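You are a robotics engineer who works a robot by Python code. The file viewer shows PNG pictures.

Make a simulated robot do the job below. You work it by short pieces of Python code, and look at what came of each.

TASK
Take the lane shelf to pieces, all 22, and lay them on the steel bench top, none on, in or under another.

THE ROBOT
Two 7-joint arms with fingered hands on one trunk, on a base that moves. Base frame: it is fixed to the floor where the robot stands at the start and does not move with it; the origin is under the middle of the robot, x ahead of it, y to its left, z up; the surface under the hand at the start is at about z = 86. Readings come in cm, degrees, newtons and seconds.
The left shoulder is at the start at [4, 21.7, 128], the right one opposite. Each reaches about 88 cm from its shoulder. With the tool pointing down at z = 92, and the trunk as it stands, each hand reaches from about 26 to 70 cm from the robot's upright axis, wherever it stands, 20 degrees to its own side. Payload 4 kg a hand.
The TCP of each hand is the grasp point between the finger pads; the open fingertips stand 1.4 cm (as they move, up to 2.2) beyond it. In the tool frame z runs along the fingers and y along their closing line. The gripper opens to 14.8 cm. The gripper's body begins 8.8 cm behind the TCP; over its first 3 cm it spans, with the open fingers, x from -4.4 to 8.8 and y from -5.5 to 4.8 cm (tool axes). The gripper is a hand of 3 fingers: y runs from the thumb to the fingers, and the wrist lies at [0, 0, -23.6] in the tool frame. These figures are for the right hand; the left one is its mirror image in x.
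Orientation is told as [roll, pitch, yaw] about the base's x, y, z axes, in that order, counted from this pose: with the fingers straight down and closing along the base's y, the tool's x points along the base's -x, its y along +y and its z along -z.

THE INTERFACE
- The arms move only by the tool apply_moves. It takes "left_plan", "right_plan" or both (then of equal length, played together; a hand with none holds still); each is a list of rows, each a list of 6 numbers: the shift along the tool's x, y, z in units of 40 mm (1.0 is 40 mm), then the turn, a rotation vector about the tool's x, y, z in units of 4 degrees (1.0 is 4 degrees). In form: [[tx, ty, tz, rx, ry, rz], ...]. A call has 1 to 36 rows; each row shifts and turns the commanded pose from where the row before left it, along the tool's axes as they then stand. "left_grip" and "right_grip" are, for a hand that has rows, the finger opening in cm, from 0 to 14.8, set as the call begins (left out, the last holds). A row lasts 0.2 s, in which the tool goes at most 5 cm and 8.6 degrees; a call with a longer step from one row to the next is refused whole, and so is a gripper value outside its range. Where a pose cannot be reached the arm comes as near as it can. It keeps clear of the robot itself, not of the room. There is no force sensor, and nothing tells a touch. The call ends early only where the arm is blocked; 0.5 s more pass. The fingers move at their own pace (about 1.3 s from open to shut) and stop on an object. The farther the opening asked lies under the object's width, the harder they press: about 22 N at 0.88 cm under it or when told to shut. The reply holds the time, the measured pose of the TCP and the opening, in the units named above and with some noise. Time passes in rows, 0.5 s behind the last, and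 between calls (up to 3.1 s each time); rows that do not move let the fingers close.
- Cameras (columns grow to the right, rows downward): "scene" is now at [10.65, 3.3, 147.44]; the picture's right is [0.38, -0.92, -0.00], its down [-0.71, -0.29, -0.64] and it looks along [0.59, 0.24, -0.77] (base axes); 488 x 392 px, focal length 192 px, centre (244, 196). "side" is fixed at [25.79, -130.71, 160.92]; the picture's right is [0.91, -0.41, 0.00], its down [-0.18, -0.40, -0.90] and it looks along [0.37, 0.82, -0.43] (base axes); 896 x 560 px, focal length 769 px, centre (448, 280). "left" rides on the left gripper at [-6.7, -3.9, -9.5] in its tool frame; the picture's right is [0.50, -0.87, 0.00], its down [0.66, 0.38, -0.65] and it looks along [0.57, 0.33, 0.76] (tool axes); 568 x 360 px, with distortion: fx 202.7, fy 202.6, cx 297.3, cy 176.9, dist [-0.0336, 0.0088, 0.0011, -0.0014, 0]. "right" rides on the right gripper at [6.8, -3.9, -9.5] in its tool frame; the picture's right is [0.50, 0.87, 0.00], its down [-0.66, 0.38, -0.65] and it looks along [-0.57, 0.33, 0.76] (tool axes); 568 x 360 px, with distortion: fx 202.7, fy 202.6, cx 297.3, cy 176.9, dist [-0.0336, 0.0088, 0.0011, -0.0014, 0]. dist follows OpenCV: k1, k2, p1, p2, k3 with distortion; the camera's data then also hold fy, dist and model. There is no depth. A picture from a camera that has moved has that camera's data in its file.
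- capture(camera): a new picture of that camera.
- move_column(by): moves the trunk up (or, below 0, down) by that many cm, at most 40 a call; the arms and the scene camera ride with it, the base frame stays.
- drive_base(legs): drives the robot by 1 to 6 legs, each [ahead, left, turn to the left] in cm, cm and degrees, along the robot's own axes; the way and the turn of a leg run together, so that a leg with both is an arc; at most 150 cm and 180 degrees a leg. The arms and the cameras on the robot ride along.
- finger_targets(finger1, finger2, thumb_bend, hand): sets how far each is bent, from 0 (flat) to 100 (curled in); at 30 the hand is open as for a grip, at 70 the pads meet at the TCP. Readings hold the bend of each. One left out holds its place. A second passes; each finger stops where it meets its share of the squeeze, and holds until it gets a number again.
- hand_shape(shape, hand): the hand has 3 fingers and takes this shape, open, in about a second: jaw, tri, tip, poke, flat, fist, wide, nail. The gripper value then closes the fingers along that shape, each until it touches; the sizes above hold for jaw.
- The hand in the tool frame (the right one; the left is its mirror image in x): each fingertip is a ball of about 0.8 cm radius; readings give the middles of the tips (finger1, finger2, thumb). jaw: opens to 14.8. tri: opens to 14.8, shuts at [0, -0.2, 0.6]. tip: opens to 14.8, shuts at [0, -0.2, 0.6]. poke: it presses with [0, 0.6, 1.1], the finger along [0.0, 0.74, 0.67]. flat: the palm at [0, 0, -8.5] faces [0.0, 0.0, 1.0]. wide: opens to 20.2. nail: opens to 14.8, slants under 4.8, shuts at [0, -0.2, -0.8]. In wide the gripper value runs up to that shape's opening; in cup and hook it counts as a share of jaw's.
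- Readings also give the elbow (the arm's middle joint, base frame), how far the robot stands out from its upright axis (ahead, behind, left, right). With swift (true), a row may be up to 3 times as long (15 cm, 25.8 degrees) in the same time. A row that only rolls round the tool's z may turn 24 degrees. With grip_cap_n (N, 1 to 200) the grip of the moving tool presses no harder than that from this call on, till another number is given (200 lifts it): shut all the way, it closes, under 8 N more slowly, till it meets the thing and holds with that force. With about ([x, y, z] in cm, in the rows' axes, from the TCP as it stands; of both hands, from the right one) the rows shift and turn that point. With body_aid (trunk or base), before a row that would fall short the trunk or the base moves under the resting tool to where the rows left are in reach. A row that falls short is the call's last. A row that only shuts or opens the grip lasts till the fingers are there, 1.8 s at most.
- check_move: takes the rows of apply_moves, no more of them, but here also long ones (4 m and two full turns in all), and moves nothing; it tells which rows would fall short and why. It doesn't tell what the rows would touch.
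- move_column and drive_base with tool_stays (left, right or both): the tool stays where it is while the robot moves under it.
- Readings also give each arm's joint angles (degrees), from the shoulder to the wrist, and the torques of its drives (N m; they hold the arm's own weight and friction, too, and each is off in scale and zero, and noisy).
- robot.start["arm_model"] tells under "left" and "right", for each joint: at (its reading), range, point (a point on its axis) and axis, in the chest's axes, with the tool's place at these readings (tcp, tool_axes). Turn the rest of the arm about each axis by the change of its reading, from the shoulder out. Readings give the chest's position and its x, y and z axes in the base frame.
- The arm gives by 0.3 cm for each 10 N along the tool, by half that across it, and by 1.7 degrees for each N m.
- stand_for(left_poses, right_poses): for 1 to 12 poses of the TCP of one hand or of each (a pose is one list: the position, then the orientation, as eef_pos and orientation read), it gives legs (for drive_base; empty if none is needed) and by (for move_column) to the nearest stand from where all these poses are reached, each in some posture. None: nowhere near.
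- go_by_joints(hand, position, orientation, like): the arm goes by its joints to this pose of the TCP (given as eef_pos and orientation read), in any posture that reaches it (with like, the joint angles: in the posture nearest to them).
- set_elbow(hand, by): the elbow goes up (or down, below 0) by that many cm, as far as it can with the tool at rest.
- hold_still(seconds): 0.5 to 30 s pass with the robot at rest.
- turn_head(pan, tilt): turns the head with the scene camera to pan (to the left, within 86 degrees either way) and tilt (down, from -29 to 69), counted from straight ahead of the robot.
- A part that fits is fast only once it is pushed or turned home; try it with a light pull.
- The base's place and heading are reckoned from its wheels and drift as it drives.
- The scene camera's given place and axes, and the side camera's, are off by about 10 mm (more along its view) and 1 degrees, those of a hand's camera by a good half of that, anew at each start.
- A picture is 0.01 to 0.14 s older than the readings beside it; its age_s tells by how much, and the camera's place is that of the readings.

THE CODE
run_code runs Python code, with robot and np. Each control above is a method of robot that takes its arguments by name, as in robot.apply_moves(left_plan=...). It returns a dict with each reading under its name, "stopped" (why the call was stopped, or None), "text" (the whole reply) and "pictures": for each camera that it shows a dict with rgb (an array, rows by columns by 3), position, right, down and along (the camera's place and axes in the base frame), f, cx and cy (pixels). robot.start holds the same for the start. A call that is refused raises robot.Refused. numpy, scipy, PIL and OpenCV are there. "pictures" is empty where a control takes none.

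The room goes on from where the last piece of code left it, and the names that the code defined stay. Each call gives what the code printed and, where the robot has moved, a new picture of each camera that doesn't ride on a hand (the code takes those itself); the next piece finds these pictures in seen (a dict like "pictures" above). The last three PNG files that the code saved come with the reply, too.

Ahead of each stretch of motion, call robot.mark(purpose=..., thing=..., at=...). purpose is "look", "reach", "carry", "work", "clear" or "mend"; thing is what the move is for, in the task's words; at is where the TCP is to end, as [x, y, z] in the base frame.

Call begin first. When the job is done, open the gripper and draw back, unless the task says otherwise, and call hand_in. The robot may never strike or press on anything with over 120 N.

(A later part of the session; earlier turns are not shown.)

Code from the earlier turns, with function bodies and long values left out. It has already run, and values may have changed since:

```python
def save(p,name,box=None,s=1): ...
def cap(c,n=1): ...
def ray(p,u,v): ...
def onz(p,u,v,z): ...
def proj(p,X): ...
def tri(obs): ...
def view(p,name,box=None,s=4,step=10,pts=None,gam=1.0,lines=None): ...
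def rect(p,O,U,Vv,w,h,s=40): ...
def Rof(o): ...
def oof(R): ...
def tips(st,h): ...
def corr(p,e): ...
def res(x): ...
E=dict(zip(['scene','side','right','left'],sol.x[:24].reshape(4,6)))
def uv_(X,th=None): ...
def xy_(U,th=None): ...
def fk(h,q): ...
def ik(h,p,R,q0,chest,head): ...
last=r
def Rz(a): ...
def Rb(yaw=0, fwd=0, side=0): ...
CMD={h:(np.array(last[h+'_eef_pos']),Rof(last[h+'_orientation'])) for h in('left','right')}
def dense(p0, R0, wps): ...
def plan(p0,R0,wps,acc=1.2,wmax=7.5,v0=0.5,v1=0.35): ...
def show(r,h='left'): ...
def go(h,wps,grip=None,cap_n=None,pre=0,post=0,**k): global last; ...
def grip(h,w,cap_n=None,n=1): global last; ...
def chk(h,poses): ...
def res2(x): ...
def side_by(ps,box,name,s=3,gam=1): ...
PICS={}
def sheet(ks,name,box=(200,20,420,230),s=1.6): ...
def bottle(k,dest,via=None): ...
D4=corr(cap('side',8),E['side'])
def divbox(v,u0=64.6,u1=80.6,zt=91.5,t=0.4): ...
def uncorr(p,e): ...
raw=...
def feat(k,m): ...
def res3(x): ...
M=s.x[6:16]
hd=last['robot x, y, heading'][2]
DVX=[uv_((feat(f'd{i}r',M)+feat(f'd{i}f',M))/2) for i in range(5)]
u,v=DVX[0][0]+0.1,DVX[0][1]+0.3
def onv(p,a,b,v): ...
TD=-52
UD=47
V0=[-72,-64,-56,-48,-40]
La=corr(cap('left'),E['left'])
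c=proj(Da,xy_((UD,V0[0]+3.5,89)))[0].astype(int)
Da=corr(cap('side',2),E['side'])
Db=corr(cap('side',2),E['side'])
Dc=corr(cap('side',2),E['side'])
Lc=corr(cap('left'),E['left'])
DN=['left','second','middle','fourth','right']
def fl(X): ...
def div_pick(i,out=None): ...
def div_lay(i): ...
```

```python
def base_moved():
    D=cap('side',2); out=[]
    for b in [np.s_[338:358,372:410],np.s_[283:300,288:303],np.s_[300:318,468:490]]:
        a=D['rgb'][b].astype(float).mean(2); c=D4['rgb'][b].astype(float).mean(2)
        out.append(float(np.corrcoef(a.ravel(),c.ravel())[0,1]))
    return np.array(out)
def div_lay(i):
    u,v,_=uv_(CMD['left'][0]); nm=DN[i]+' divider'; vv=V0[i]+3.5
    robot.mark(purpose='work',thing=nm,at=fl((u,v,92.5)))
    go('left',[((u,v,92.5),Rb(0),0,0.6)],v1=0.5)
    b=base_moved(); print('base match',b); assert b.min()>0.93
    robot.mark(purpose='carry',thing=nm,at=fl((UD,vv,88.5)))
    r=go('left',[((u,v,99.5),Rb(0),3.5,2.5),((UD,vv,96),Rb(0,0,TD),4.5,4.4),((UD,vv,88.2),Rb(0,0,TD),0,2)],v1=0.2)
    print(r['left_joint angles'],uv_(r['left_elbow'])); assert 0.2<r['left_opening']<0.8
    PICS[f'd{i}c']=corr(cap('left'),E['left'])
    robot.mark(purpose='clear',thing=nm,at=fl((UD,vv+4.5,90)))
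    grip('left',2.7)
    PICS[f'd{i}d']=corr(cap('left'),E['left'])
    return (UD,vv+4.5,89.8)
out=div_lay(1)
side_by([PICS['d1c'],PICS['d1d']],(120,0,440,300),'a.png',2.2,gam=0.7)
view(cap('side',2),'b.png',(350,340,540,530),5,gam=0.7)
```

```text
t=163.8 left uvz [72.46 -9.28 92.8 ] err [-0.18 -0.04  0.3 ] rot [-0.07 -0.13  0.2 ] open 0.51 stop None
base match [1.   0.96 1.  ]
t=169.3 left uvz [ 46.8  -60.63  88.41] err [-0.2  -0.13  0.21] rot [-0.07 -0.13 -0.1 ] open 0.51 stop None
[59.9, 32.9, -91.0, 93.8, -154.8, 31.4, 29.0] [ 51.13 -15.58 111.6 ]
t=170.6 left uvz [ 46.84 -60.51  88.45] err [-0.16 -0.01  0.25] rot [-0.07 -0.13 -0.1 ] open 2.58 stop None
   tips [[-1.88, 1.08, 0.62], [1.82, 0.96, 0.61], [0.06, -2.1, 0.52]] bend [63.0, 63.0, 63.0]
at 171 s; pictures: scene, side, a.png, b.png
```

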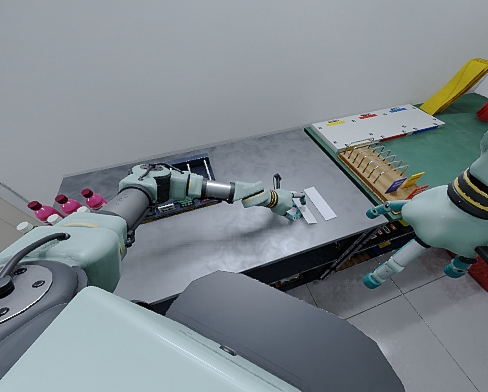

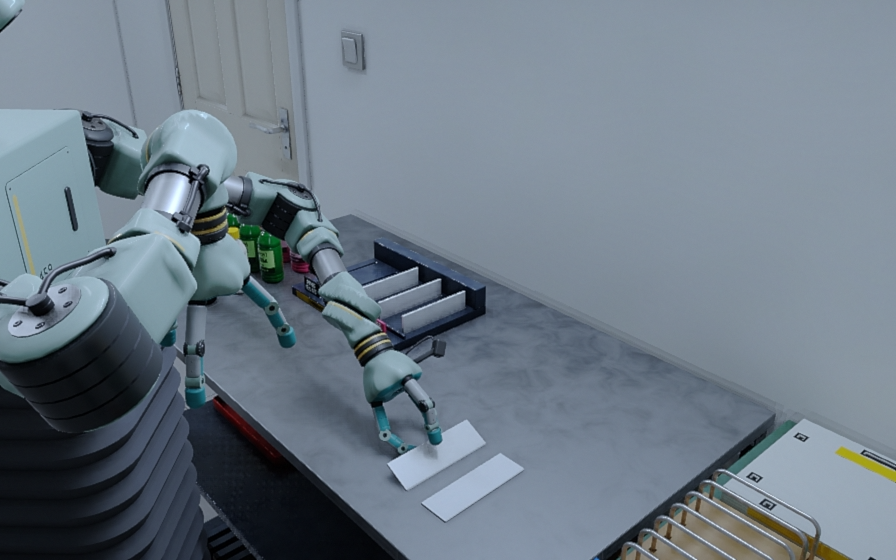

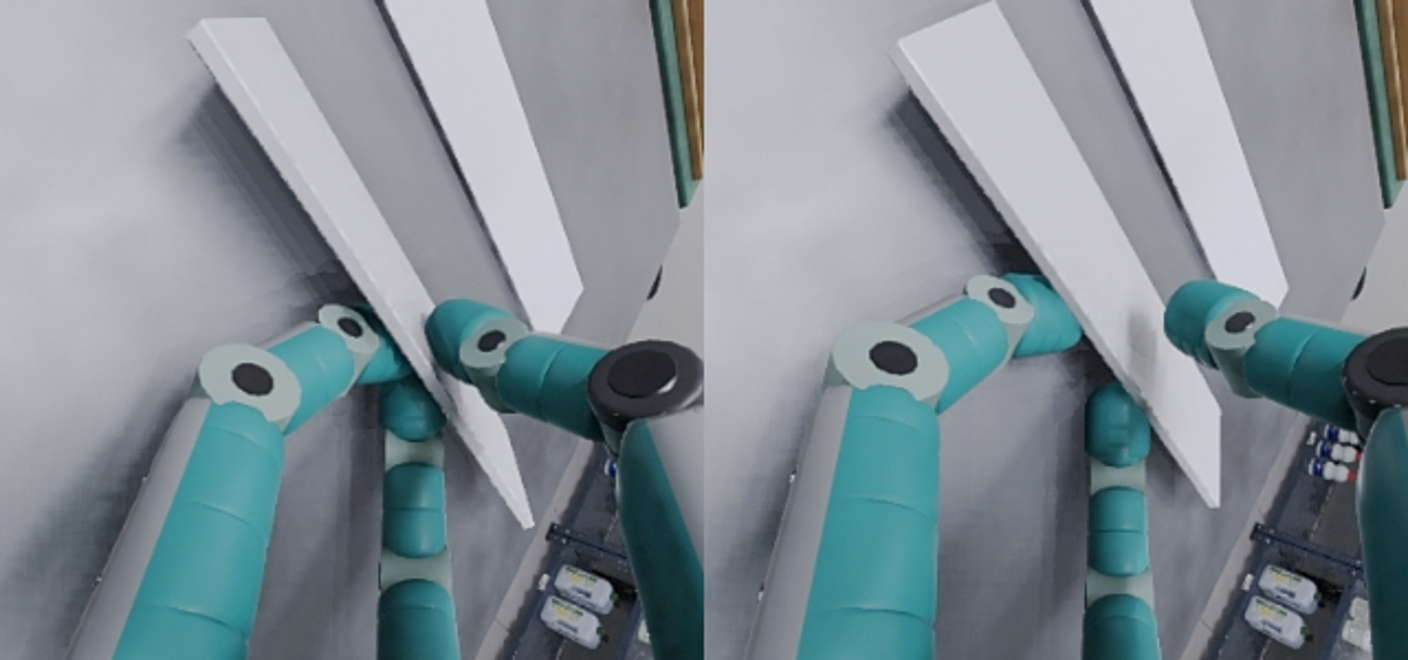

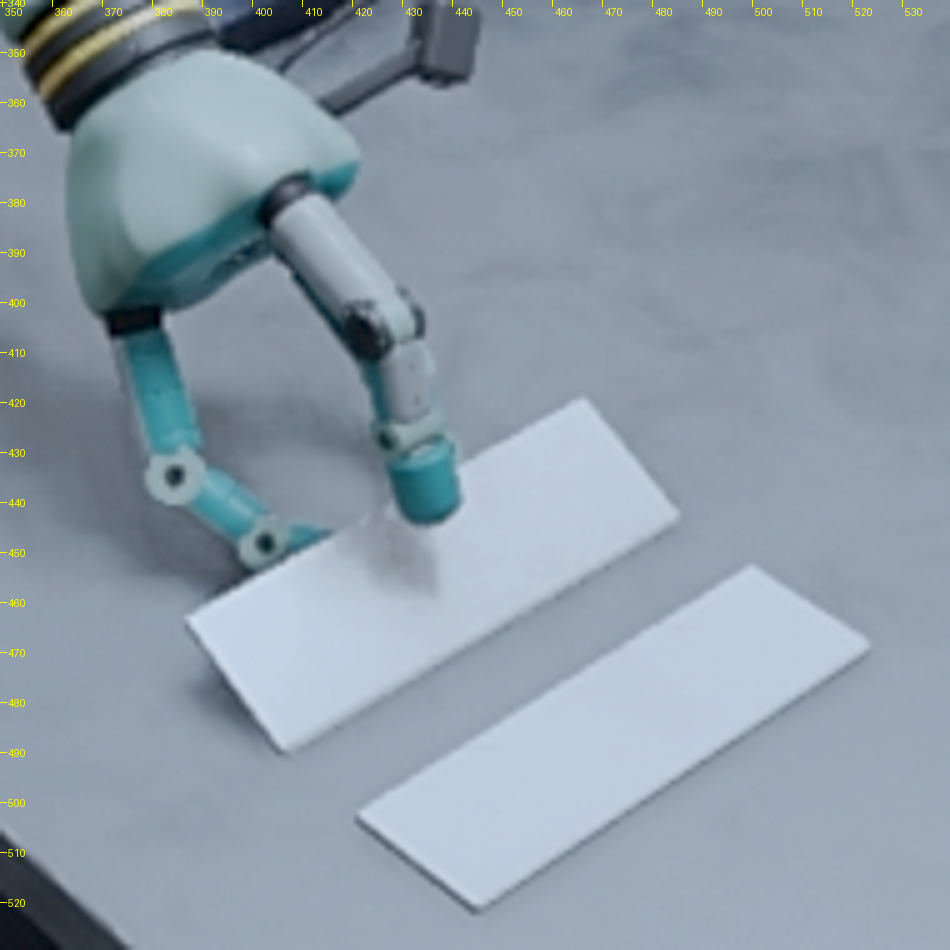

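```python
div_pick(2,out)
D=cap('side',2)
view(D,'b.png',(280,200,540,530),3,gam=0.7,step=20)
out=div_lay(2)
side_by([PICS['d2'+c] for c in 'abcd'],(150,0,440,280),'a.png',1.25,gam=0.7)
```

```text
t=175.7 left uvz [ 72.4  -16.59  91.06] err [-0.25  0.03  0.26] rot [-0.13  0.07  0.  ] open 2.63 stop None
t=177.1 left uvz [ 72.5  -16.67  91.11] err [-0.15 -0.04  0.31] rot [-0.13  0.07  0.  ] open 0.33 stop None
   tips [[-0.51, 0.49, 0.63], [0.72, 0.51, 0.39], [0.09, -0.97, 0.53]] bend [71.0, 70.0, 69.0]
t=178.1 left uvz [ 72.32 -16.59  92.78] err [-0.34  0.04  0.28] rot [-0.13  0.07  0.  ] open 0.36 stop None
base match [1.   0.92 1.  ]
Traceback (most recent call last):
  File "code28", line 5, in <module>
    out=div_lay(2)
  File "code27", line 12, in div_lay
    b=base_moved(); print('base match',b); assert b.min()>0.93
                                                  ^^^^^^^^^^^^
AssertionError
at 178 s; pictures: scene, side, b.png
```

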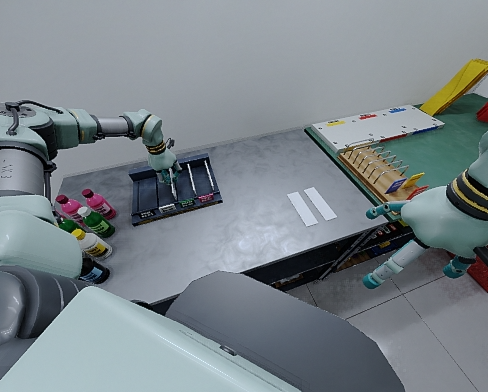

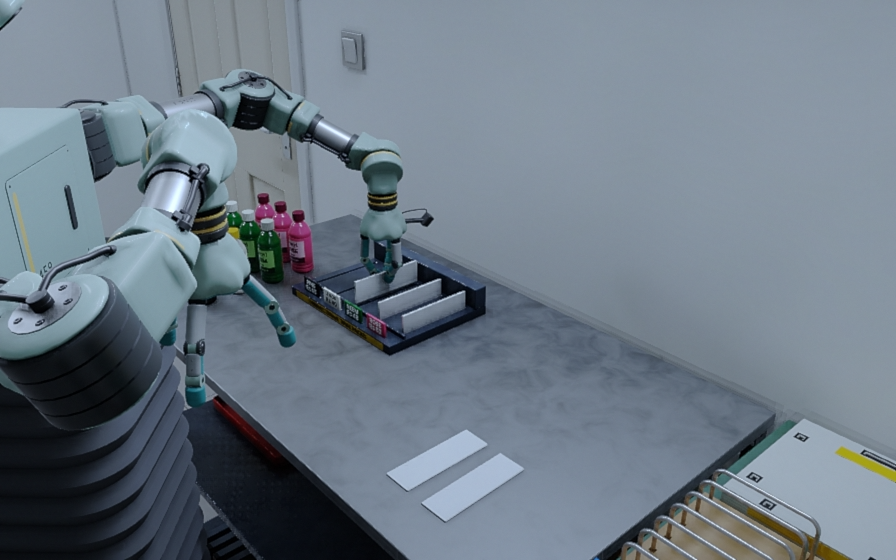

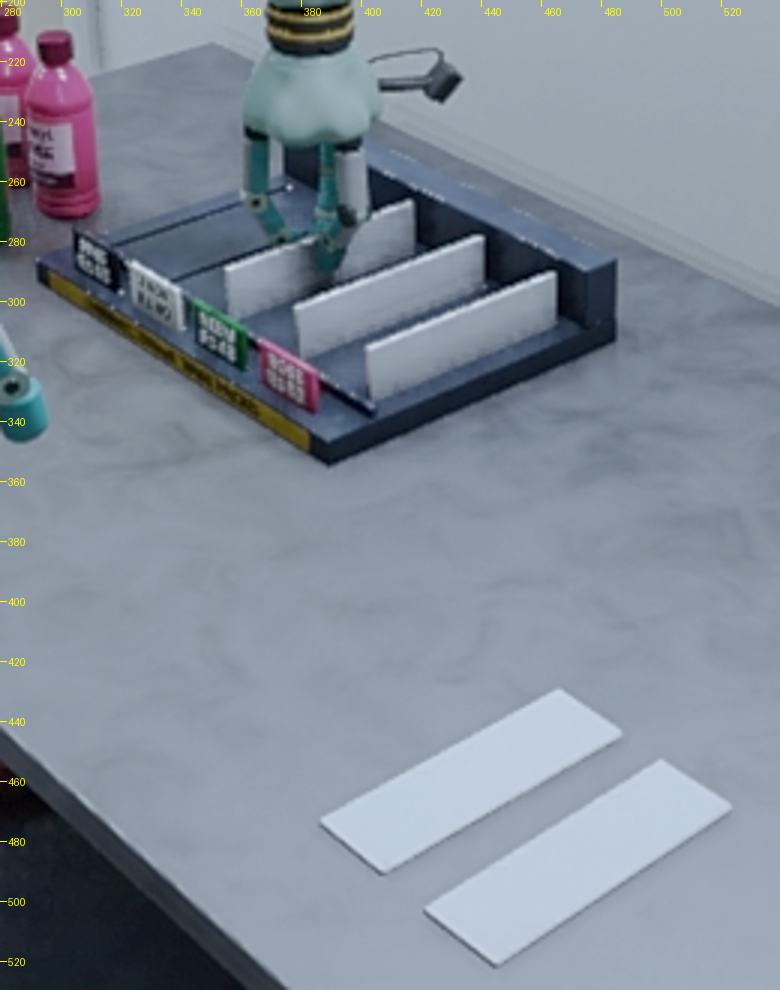

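```python
Dn=cap('side',6)
side_by([D4,Dn],(282,255,422,362),'a.png',5,gam=0.6)
```

```text
at 178 s; pictures: a.png
```

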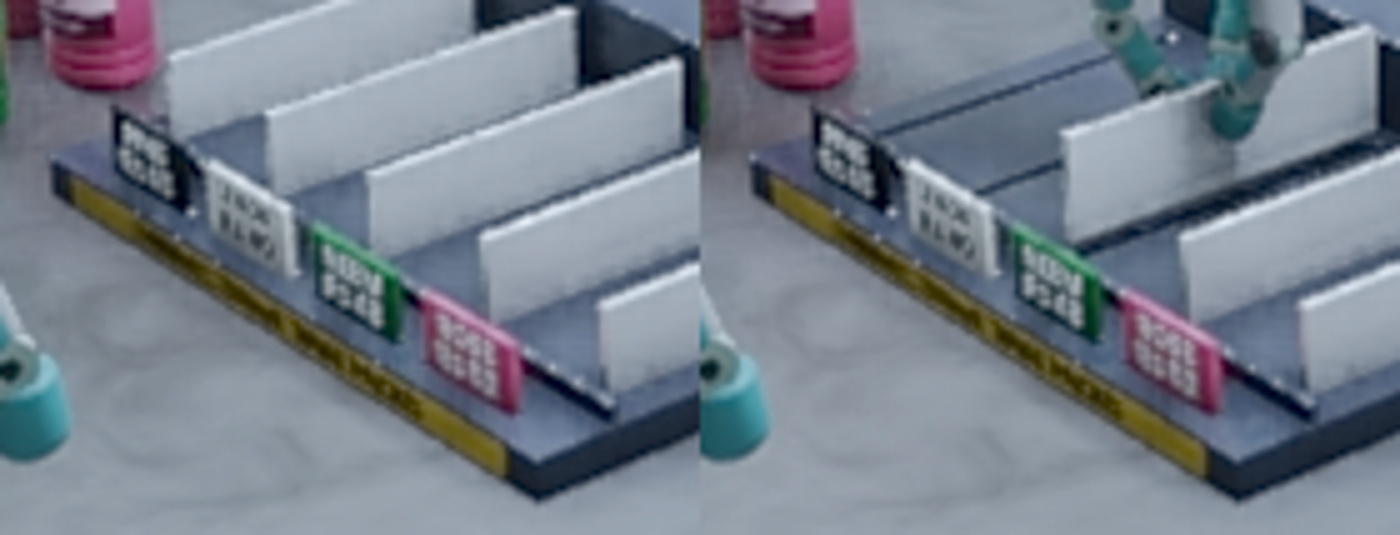

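```python
D4=Dn
def div_pull(i):
    u,v,_=uv_(CMD['left'][0]); nm=DN[i]+' divider'
    robot.mark(purpose='work',thing=nm,at=fl((u,v,92.5)))
    go('left',[((u,v,92.5),Rb(0),0,0.6)],v1=0.5)
    b=base_moved(); print('base match',b); assert b.min()>0.85
def div_put(i,ud=UD,v0=None):
    u,v,_=uv_(CMD['left'][0]); nm=DN[i]+' divider'; vv=(V0[i] if v0 is None else v0)+3.5
    robot.mark(purpose='carry',thing=nm,at=fl((ud,vv,88.5)))
    r=go('left',[((u,v,99.5),Rb(0),3.5,2.5),((ud,vv,96),Rb(0,0,TD),4.5,4.4),((ud,vv,88.2),Rb(0,0,TD),0,2)],v1=0.2)
    print(r['left_joint angles'],uv_(r['left_elbow'])); assert 0.2<r['left_opening']<0.8
    PICS[f'd{i}c']=corr(cap('left'),E['left'])
    robot.mark(purpose='clear',thing=nm,at=fl((ud,vv+4.5,90)))
    grip('left',2.7)
    PICS[f'd{i}d']=corr(cap('left'),E['left'])
    return (ud,vv+4.5,89.8)
out=div_put(2)
side_by([PICS['d2'+c] for c in 'abcd'],(150,0,440,280),'a.png',1.25,gam=0.7)
```

```text
t=182.7 left uvz [ 46.87 -52.56  88.56] err [-0.13 -0.06  0.36] rot [-0.13 -0.25 -0.1 ] open 0.35 stop None
[51.5, 44.3, -84.1, 106.2, -158.0, 33.7, 24.7] [ 51.43  -7.07 110.69]
t=183.9 left uvz [ 46.75 -52.51  88.46] err [-0.25 -0.01  0.26] rot [-0.13 -0.25 -0.1 ] open 2.61 stop None
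   tips [[-1.72, 1.07, 0.57], [1.73, 1.11, 0.47], [0.02, -2.18, 0.6]] bend [63.0, 63.0, 63.0]
at 184 s; pictures: scene, side, a.png
```

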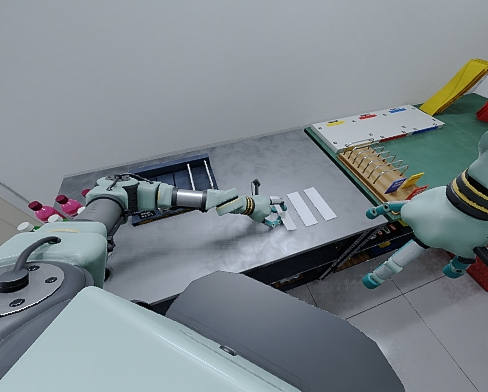

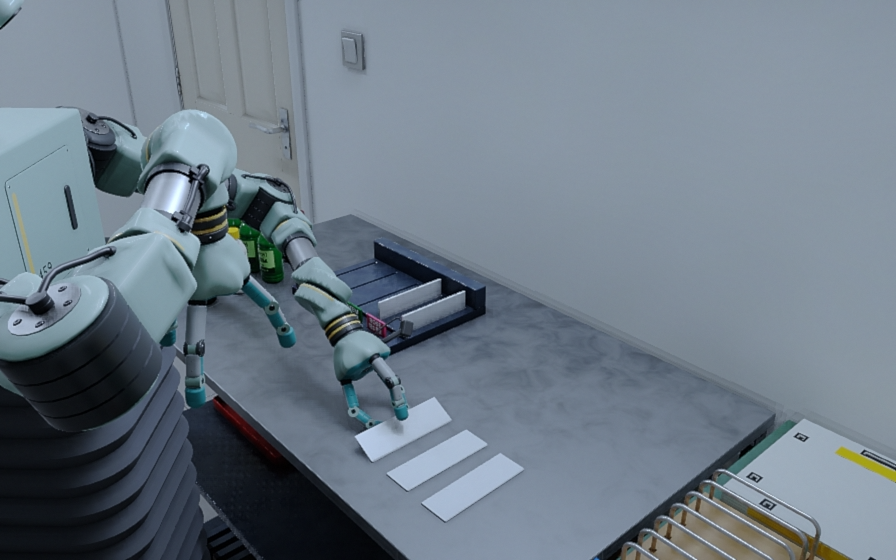

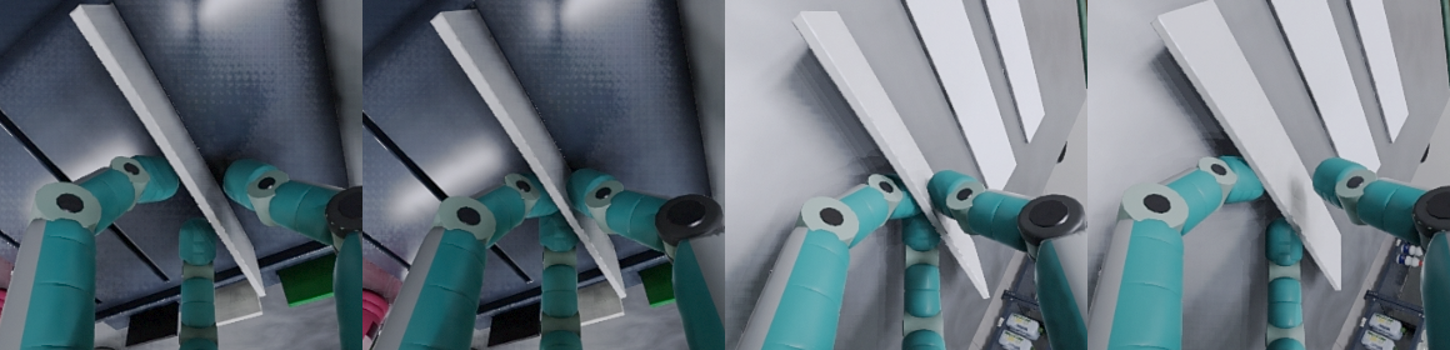

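```python
chk('left',[((50,-40,97),Rb(0,0,-35)),((72.6,-24,98),Rb(0)),((66,-58.5,96),Rb(0,0,TD)),((66,-58.5,88.2),Rb(0,0,TD))])
print(ik('left',xy_((66,-58.5,88.5)),Rb(0,0,TD),np.array(last['left_joint angles']),np.array(last['chest position']),hd))
div_pick(3,out); div_pull(3)
side_by([PICS['d3'+c] for c in 'ab']+[cap('left')],(150,0,440,280),'a.png',1.6,gam=0.7)
```

```text
every row is in reach
left fingertips at the last pose, as now bent (base frame): [[81.8, -35.7, 87.3], [78.3, -36.7, 87.4], [80.7, -38.2, 89.9]]
(array([  52.03,   25.33,  -51.21,   49.13, -100.93,   49.3 ,  -66.71]), np.float64(0.005686746576261088))
t=188.4 left uvz [ 72.32 -24.04  91.14] err [-0.35 -0.03  0.34] rot [-0.32  0.01 -0.2 ] open 2.61 stop None
t=189.8 left uvz [ 72.32 -24.05  91.14] err [-0.35 -0.04  0.34] rot [-0.32  0.01 -0.2 ] open 0.29 stop None
   tips [[-0.62, 0.58, 0.6], [0.63, 0.5, 0.48], [0.05, -0.99, 0.57]] bend [70.0, 70.0, 69.0]
t=190.9 left uvz [ 72.5  -24.04  92.85] err [-0.17 -0.04  0.35] rot [-0.32  0.01 -0.2 ] open 0.3 stop None
base match [1.   0.98 1.  ]
at 191 s; pictures: scene, side, a.png
```

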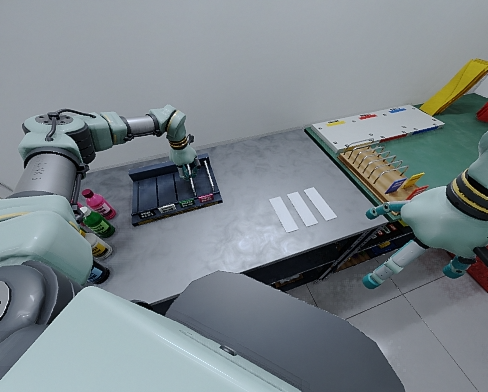

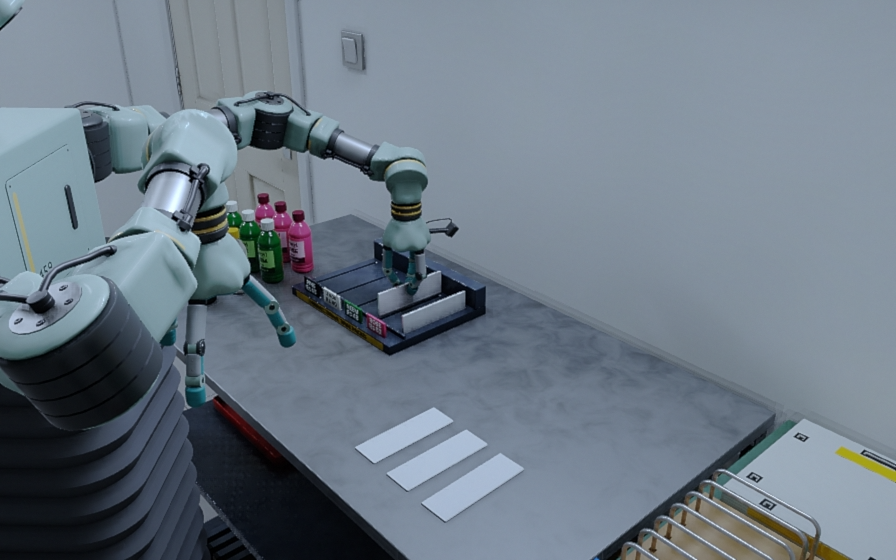

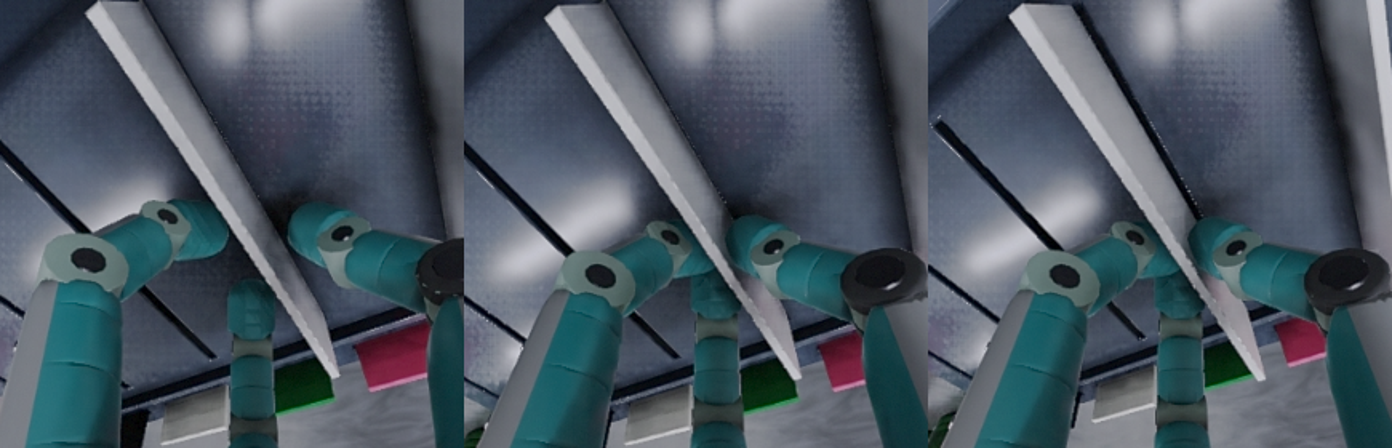

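```python
out=div_put(3,66.5,-62)
div_pick(4,out); div_pull(4)
side_by([PICS['d3d']]+[PICS['d4'+c] for c in 'ab']+[cap('left')],(150,0,440,280),'a.png',1.25,gam=0.7)
```

```text
t=195.5 left uvz [ 66.19 -58.43  88.57] err [-0.31  0.07  0.37] rot [ 0.13 -0.07  0.2 ] open 0.33 stop None
[57.5, 29.0, -68.7, 50.9, -83.6, 39.8, -65.0] [ 50.72 -17.59 111.68]
t=196.7 left uvz [ 66.15 -58.41  88.56] err [-0.35  0.09  0.36] rot [ 0.13 -0.07  0.1 ] open 2.68 stop None
   tips [[-1.76, 1.09, 0.54], [1.7, 0.98, 0.55], [-0.02, -2.06, 0.59]] bend [63.0, 63.0, 63.0]
t=201.0 left uvz [ 72.5  -31.32  91.15] err [-0.19  0.07  0.35] rot [-0.29 -0.09  0.2 ] open 2.72 stop None
t=202.4 left uvz [ 72.52 -31.33  91.17] err [-0.17  0.06  0.37] rot [-0.29 -0.09  0.2 ] open 0.43 stop None
   tips [[-0.6, 0.53, 0.73], [1.0, 0.61, 0.52], [0.05, -1.23, 0.67]] bend [70.0, 68.0, 68.0]
t=203.4 left uvz [ 72.51 -31.32  92.75] err [-0.18  0.07  0.25] rot [-0.29 -0.09  0.1 ] open 0.55 stop None
base match [1.   0.96 1.  ]
at 203 s; pictures: scene, side, a.png
```

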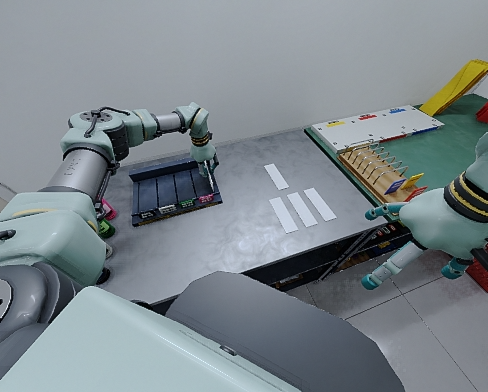

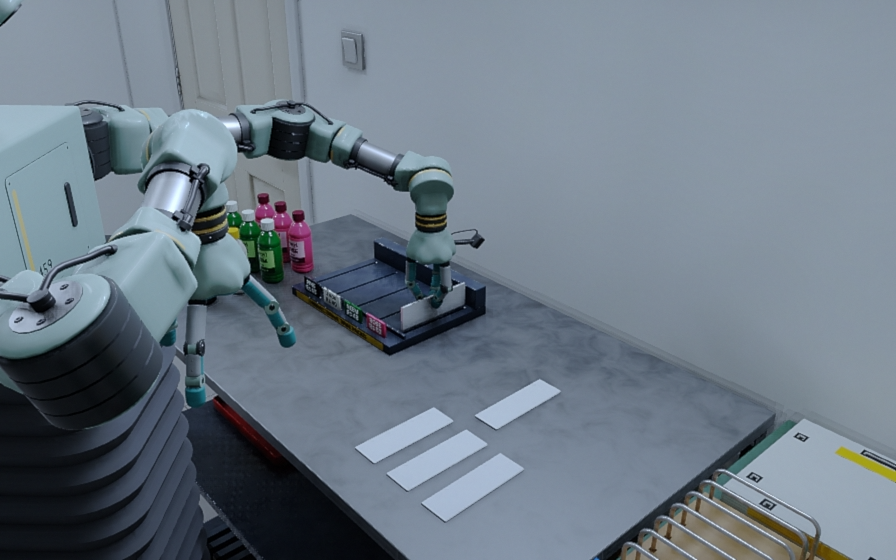

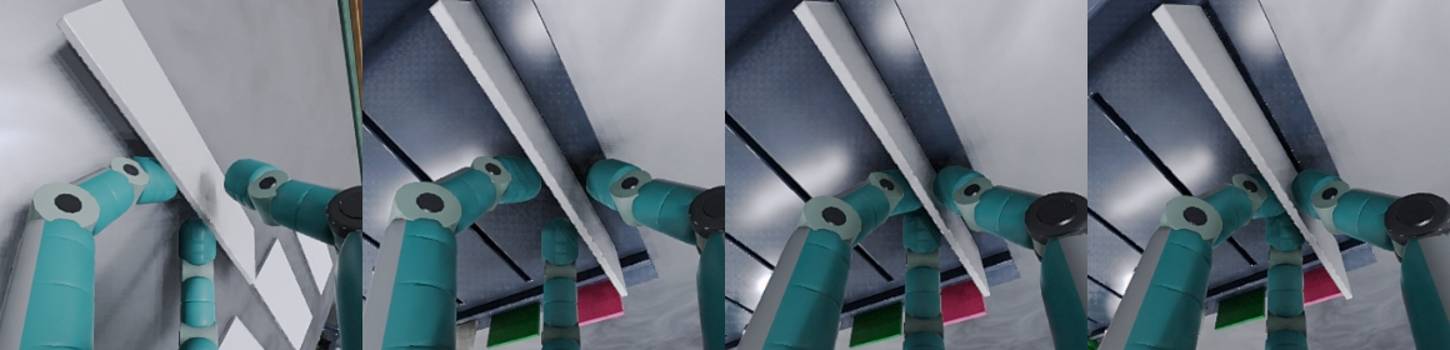

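```python
u,v,_=uv_(CMD['left'][0]); ud,vv=66.5,-50.5
robot.mark(purpose='carry',thing='right divider',at=fl((ud,vv,88.5)))
r=go('left',[((u,v,96),Rb(0),2.5,2.5),((ud,vv,93.5),Rb(0,0,TD),3.5,4.0),((ud,vv,88.15),Rb(0,0,TD),0,2)],v1=0.2)
print(r['left_joint angles'],uv_(r['left_elbow'])); assert 0.2<r['left_opening']<0.8
robot.mark(purpose='clear',thing='right divider',at=fl((ud,vv+4.5,90)))
grip('left',2.7)
TGX=[uv_((feat(f't{i}l',M)+feat(f't{i}r',M))/2) for i in range(4)]
tu,tv=TGX[3][0]-0.3+0.2,TGX[3][1]
chk('left',[((ud,vv+4.5,89.8),Rb(0,0,TD)),((tu,tv,95),Rb(90)),((tu,tv,90.2),Rb(90)),((73.4,-42.5,88.5),Rb(90,45)),((tu,-5.9,90.2),Rb(90)),((52.4,-42.5,88.5),Rb(90,45))])
robot.mark(purpose='reach',thing='pink price tag',at=fl((tu,tv,90.4)))
go('left',[((ud,vv+4.5,89.8),Rb(0,0,TD),1.5,1.8),((65,-41,95),Rb(20,0,-38),4,3.5),((tu,tv,97),Rb(85),2.5,4),((tu,tv,94),Rb(90),0,2)])
print(last['left_joint angles'],uv_(last['left_elbow']))
Lt=corr(cap('left',2),E['left'])
view(Lt,'a.png',(150,0,470,260),4.4,gam=0.6,pts=[feat(f't{i}{c}',M) for i in range(4) for c in 'lr'])
```

```text
t=206.3 left uvz [ 66.33 -50.41  88.44] err [-0.17  0.09  0.29] rot [-0.23 -0.28 -0.1 ] open 0.56 stop None
[52.2, 41.7, -67.8, 65.7, -82.0, 37.6, -63.4] [ 51.65  -9.06 111.56]
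t=207.6 left uvz [ 66.32 -50.44  88.46] err [-0.18  0.06  0.31] rot [-0.23 -0.28 -0.1 ] open 2.76 stop None
   tips [[-1.75, 1.14, 0.53], [1.82, 1.15, 0.65], [0.06, -2.27, 0.53]] bend [63.0, 63.0, 62.0]
every row is in reach
left fingertips at the last pose, as now bent (base frame): [[61.5, -23.6, 87.6], [62.6, -27.0, 87.6], [64.2, -24.6, 90.0]]
t=212.0 left uvz [ 60.45 -27.9   94.36] err [-0.44  0.13  0.36] rot [ 0.   0.  -0.1] open 2.78 stop None
[76.7, 60.0, -90.2, 101.3, -127.9, 95.5, 55.0] [ 54.32  -1.01 123.47]
at 212 s; pictures: scene, side, a.png
```

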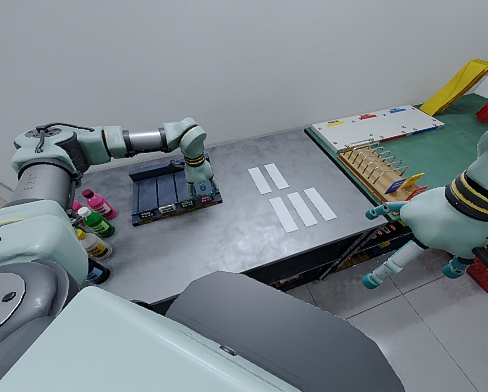

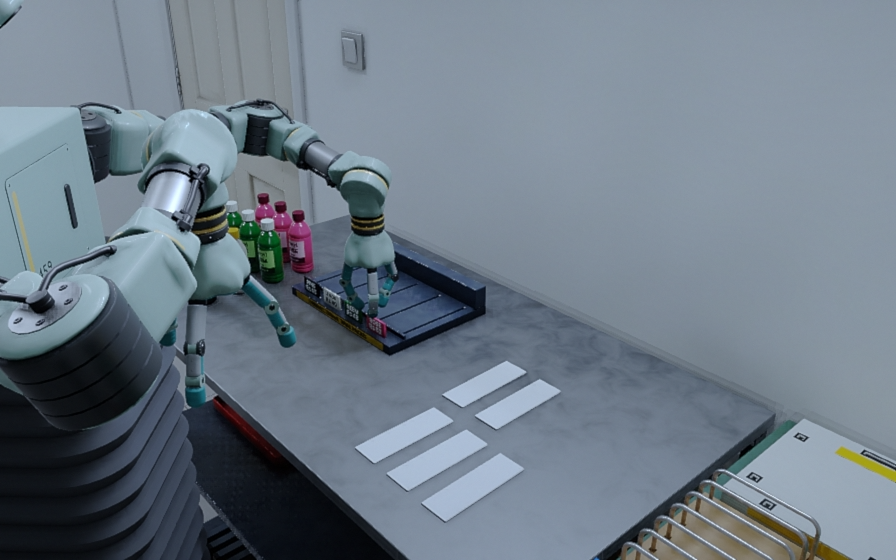

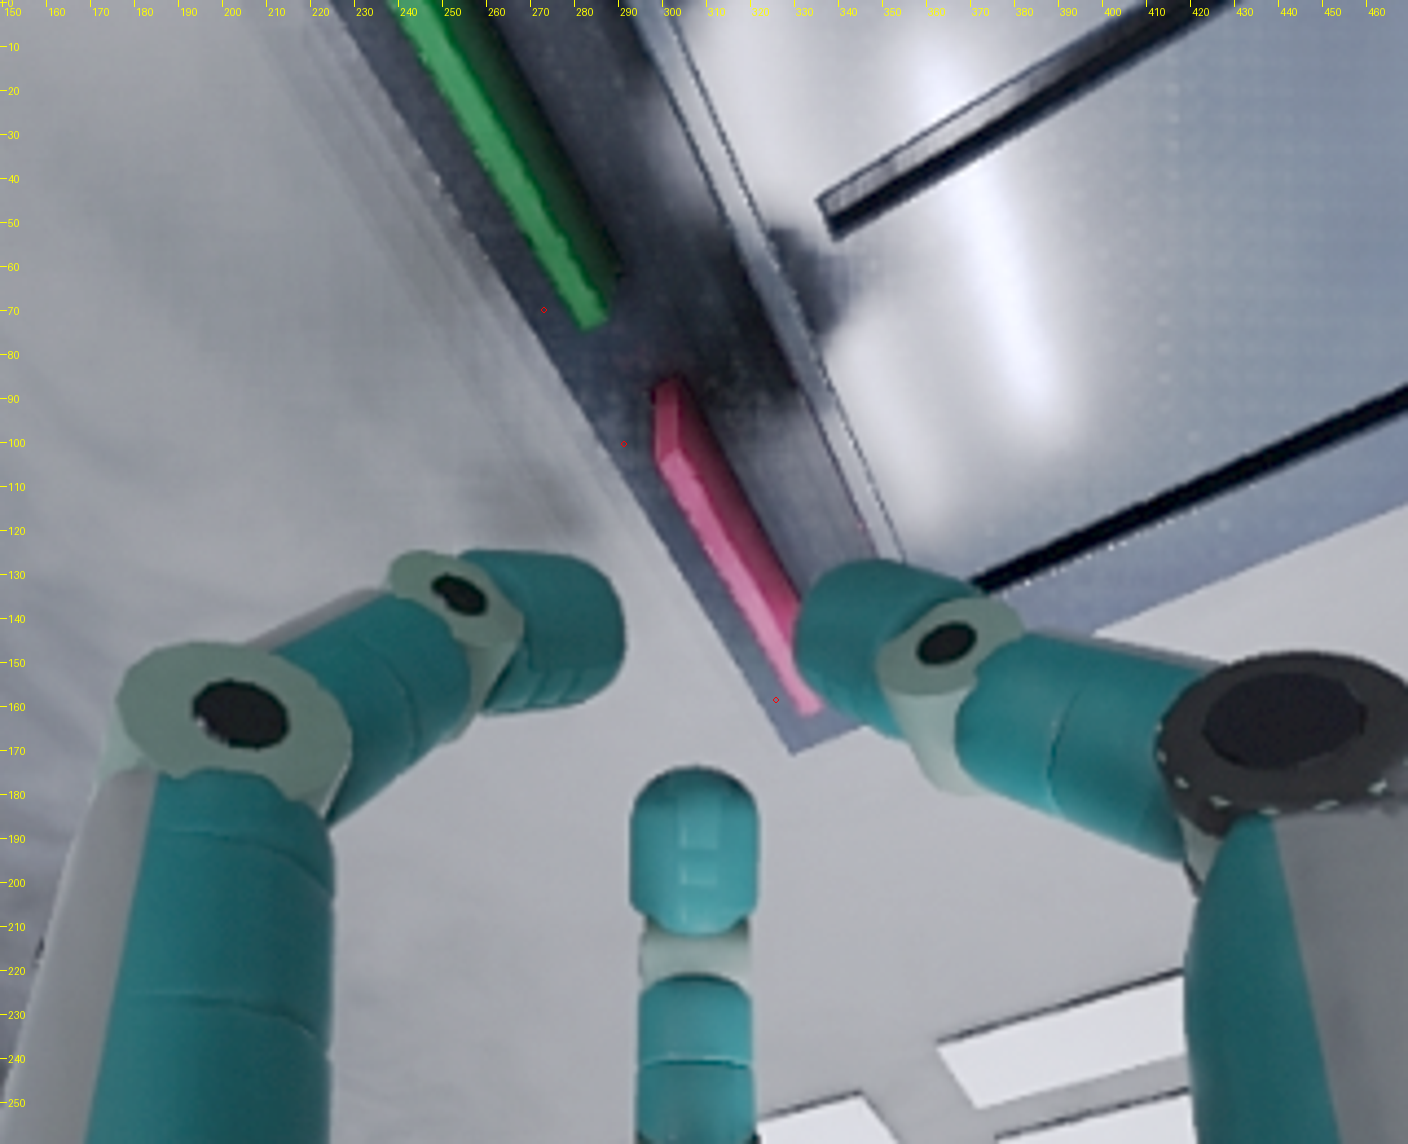

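```python
for z in (90.5,90.8): print([uv_(onz(Lt,*a,z)) for a in [(301.3,102.5),(333.7,161.3),(284.7,73),(241.5,0)]])
print(uv_(onz(Lt,301,86.3,87.73)),uv_(onz(Lt,329.7,170.7,87.73)))
for obs in [[(Lt,301.3,102.5),(corr(raw['p2a'],E['left']),343,206),(corr(raw['p1a'],E['left']),326.8,182)],[(Lt,333.7,161.3),(corr(raw['p2a'],E['left']),377.8,193.8),(corr(raw['p1a'],E['left']),364.5,165.8)]]:
    X,e=tri(obs);print(uv_(X),e)
print(uv_(Lt['position']))
```

```text
[array([ 61.42, -25.9 ,  90.5 ]), array([ 61.38, -31.43,  90.5 ]), array([ 61.42, -23.83,  90.5 ]), array([ 61.35, -19.88,  90.5 ])]
[array([ 61.48, -25.8 ,  90.8 ]), array([ 61.44, -31.2 ,  90.8 ]), array([ 61.48, -23.77,  90.8 ]), array([ 61.41, -19.91,  90.8 ])]
[ 61.5  -25.75  87.73] [ 60.04 -34.47  87.73]
[ 61.6  -25.53  91.47] [0.04, 0.13, 0.13]
[ 61.58 -30.72  91.32] [0.08, 0.09, 0.1]
[ 63.84 -21.37 103.69]
at 212 s; pictures: none, as the robot has not moved
```

```python
TU=61.48; TV=[-6.3,-13.7,-21.08,-28.45]
go('left',[((TU,TV[3],92.8),Rb(90),0.8,1.5),((TU,TV[3],90.1),Rb(90),0,1.3)])
La=corr(cap('left'),E['left'])
grip('left',0,cap_n=20)
Lb=corr(cap('left'),E['left']);Db=cap('side',3)
robot.mark(purpose='work',thing='pink price tag',at=fl((TU,TV[3],92.2)))
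go('left',[((TU,TV[3],91.9),Rb(90),0,0.6)],v1=0.5)
Lc=corr(cap('left'),E['left']);Dc=cap('side',3);print(base_moved())
side_by([La,Lb,Lc],(220,40,400,240),'a.png',2.6,gam=0.6)
side_by([Db,Dc],(340,280,420,360),'b.png',8,gam=0.6)
```

```text
t=213.3 left uvz [ 61.25 -28.31  90.38] err [-0.23  0.14  0.28] rot [ 0.03 -0.1  -0.1 ] open 2.81 stop None
t=214.7 left uvz [ 61.25 -28.32  90.34] err [-0.23  0.13  0.24] rot [ 0.   0.  -0.1] open 0.17 stop None
   tips [[-0.56, 0.5, 0.57], [0.69, 0.43, 0.5], [0.02, -1.01, 0.57]] bend [70.0, 70.0, 69.0]
t=216.1 left uvz [ 61.18 -28.47  92.28] err [-0.3  -0.02  0.38] rot [-0.03  0.1  -0.1 ] open 0.23 stop None
[0.99 0.94 0.99]
at 216 s; pictures: scene, side, a.png, b.png
```

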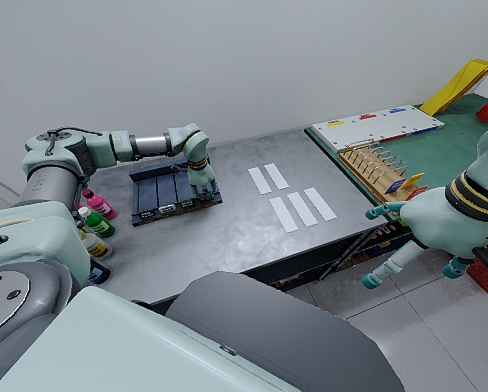

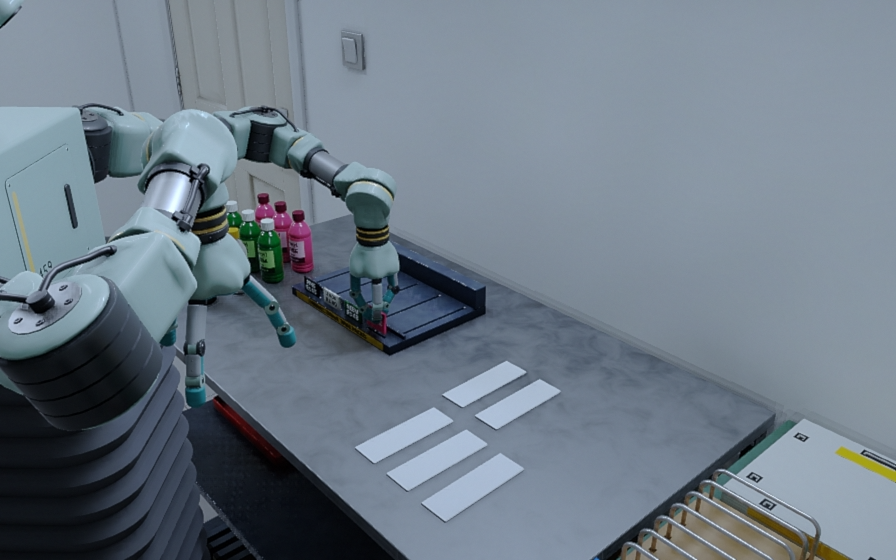

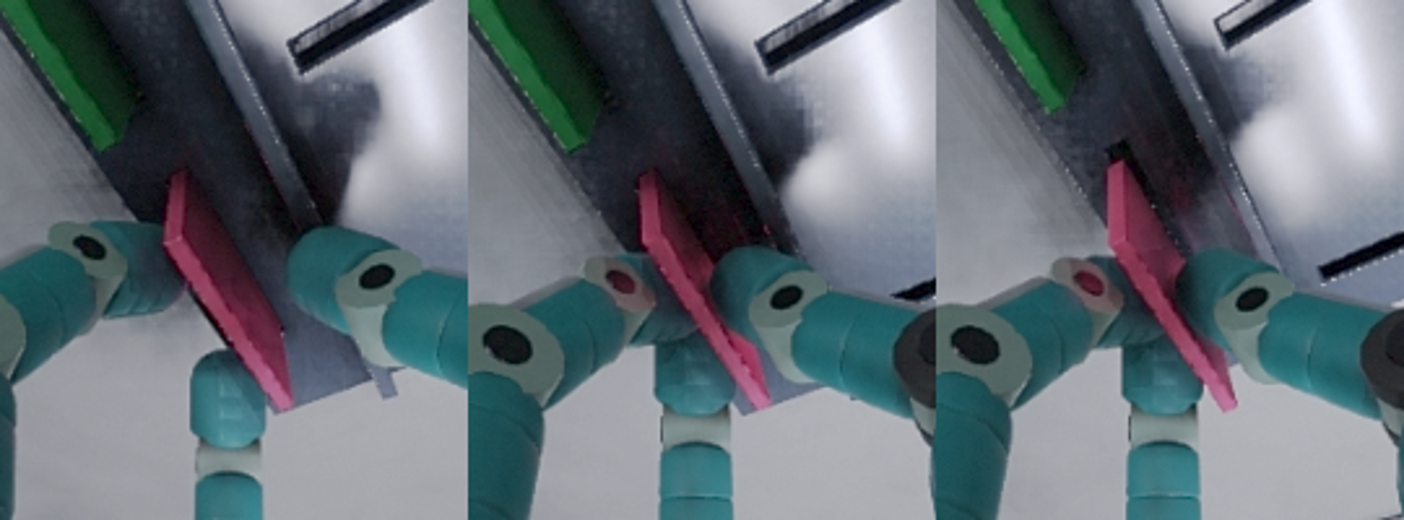

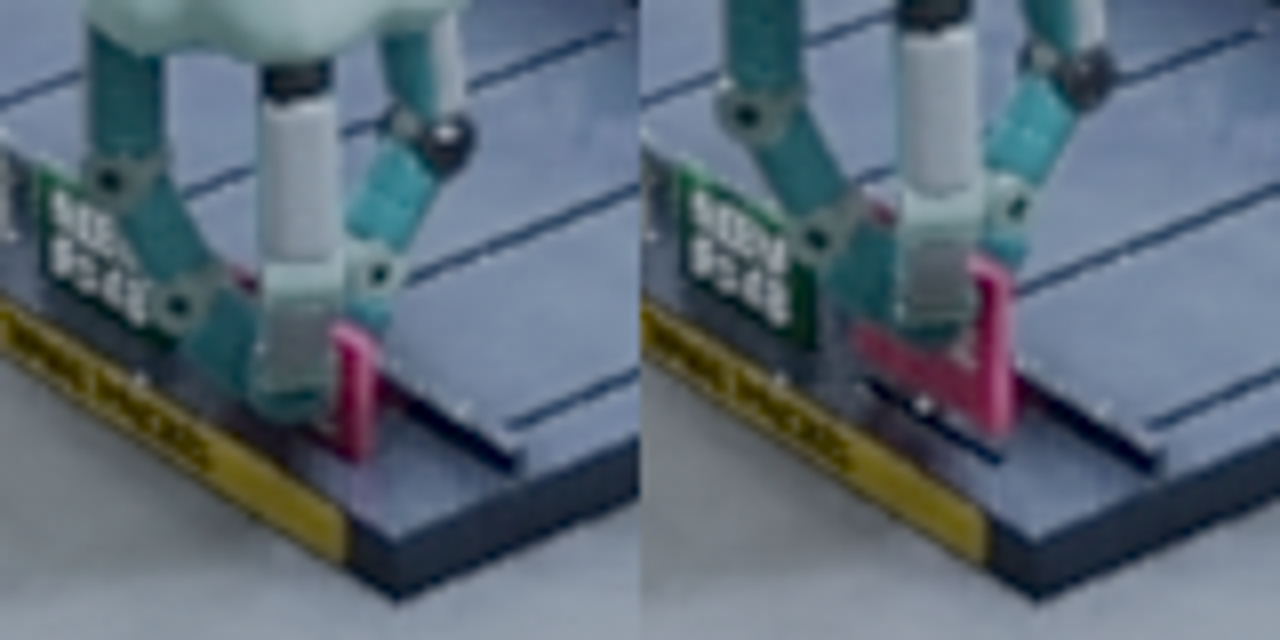

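```python
TN=['black','white','green','pink']; TT=45; TPU=[52,59,66,73]; TPV=-42.3
def tag_put(i):
    u,v,_=uv_(CMD['left'][0]); nm=TN[i]+' price tag'; pu=TPU[i]
    robot.mark(purpose='carry',thing=nm,at=fl((pu,TPV,88.6)))
    r=go('left',[((u,v,95.5),Rb(90),2.2,2.5),((pu,TPV,93.5),Rb(90,TT),3.5,4.2),((pu,TPV,88.25),Rb(90,TT),0,2)],v1=0.2)
    print(r['left_joint angles'],uv_(r['left_elbow']))
    PICS[f't{i}c']=corr(cap('left'),E['left'])
    robot.mark(purpose='clear',thing=nm,at=fl((pu-4,TPV,90)))
    grip('left',2.7)
    PICS[f't{i}d']=corr(cap('left'),E['left'])
    return (pu-4,TPV,89.8)
def tag_pick(i,out):
    u,v=TU,TV[i]; nm=TN[i]+' price tag'
    robot.mark(purpose='reach',thing=nm,at=fl((u,v,90.4)))
    mid=np.array(out)+(np.array([u,v,0])-out)*0.3; mid[2]=95
    go('left',[(out,Rb(90,TT),1.5,1.8),(mid,Rb(90,TT*0.7),4,3.8),((u,v,96.5),Rb(90),3,4.2),((u,v,90.1),Rb(90),0,1.6)])
    PICS[f't{i}a']=corr(cap('left'),E['left'])
def tag_pull(i):
    u,v=TU,TV[i]; nm=TN[i]+' price tag'
    grip('left',0,cap_n=20)
    PICS[f't{i}b']=corr(cap('left'),E['left'])
    robot.mark(purpose='work',thing=nm,at=fl((u,v,92.2)))
    go('left',[((u,v,91.9),Rb(90),0,0.6)],v1=0.5)
    PICS[f't{i}e']=corr(cap('left'),E['left']); print(base_moved())
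out=tag_put(3)
Dd=cap('side',2)
tag_pick(2,out)
side_by([PICS['t3c'],PICS['t3d'],PICS['t2a']],(220,40,400,240),'a.png',2.6,gam=0.6)
side_by([Dd,cap('side',2)],(400,270,550,400),'b.png',4.5,gam=0.6)
```

```text
t=219.5 left uvz [ 72.76 -42.4   88.71] err [-0.24 -0.1   0.46] rot [ 0.35 -0.1   0.2 ] open 0.23 stop None
[80.7, 30.2, -119.4, 78.6, -164.9, 80.8, 95.1] [ 53.59 -18.97 121.32]
t=220.7 left uvz [ 72.72 -42.35  88.68] err [-0.28 -0.05  0.43] rot [ 0.35 -0.1   0.2 ] open 2.67 stop None
   tips [[-1.8, 1.15, 0.63], [1.82, 1.15, 0.56], [0.02, -2.1, 0.67]] bend [63.0, 63.0, 63.0]
t=224.1 left uvz [ 61.41 -21.03  90.47] err [-0.07  0.05  0.37] rot [-0.1  -0.03 -0.2 ] open 2.74 stop None
at 224 s; pictures: scene, side, a.png, b.png
```

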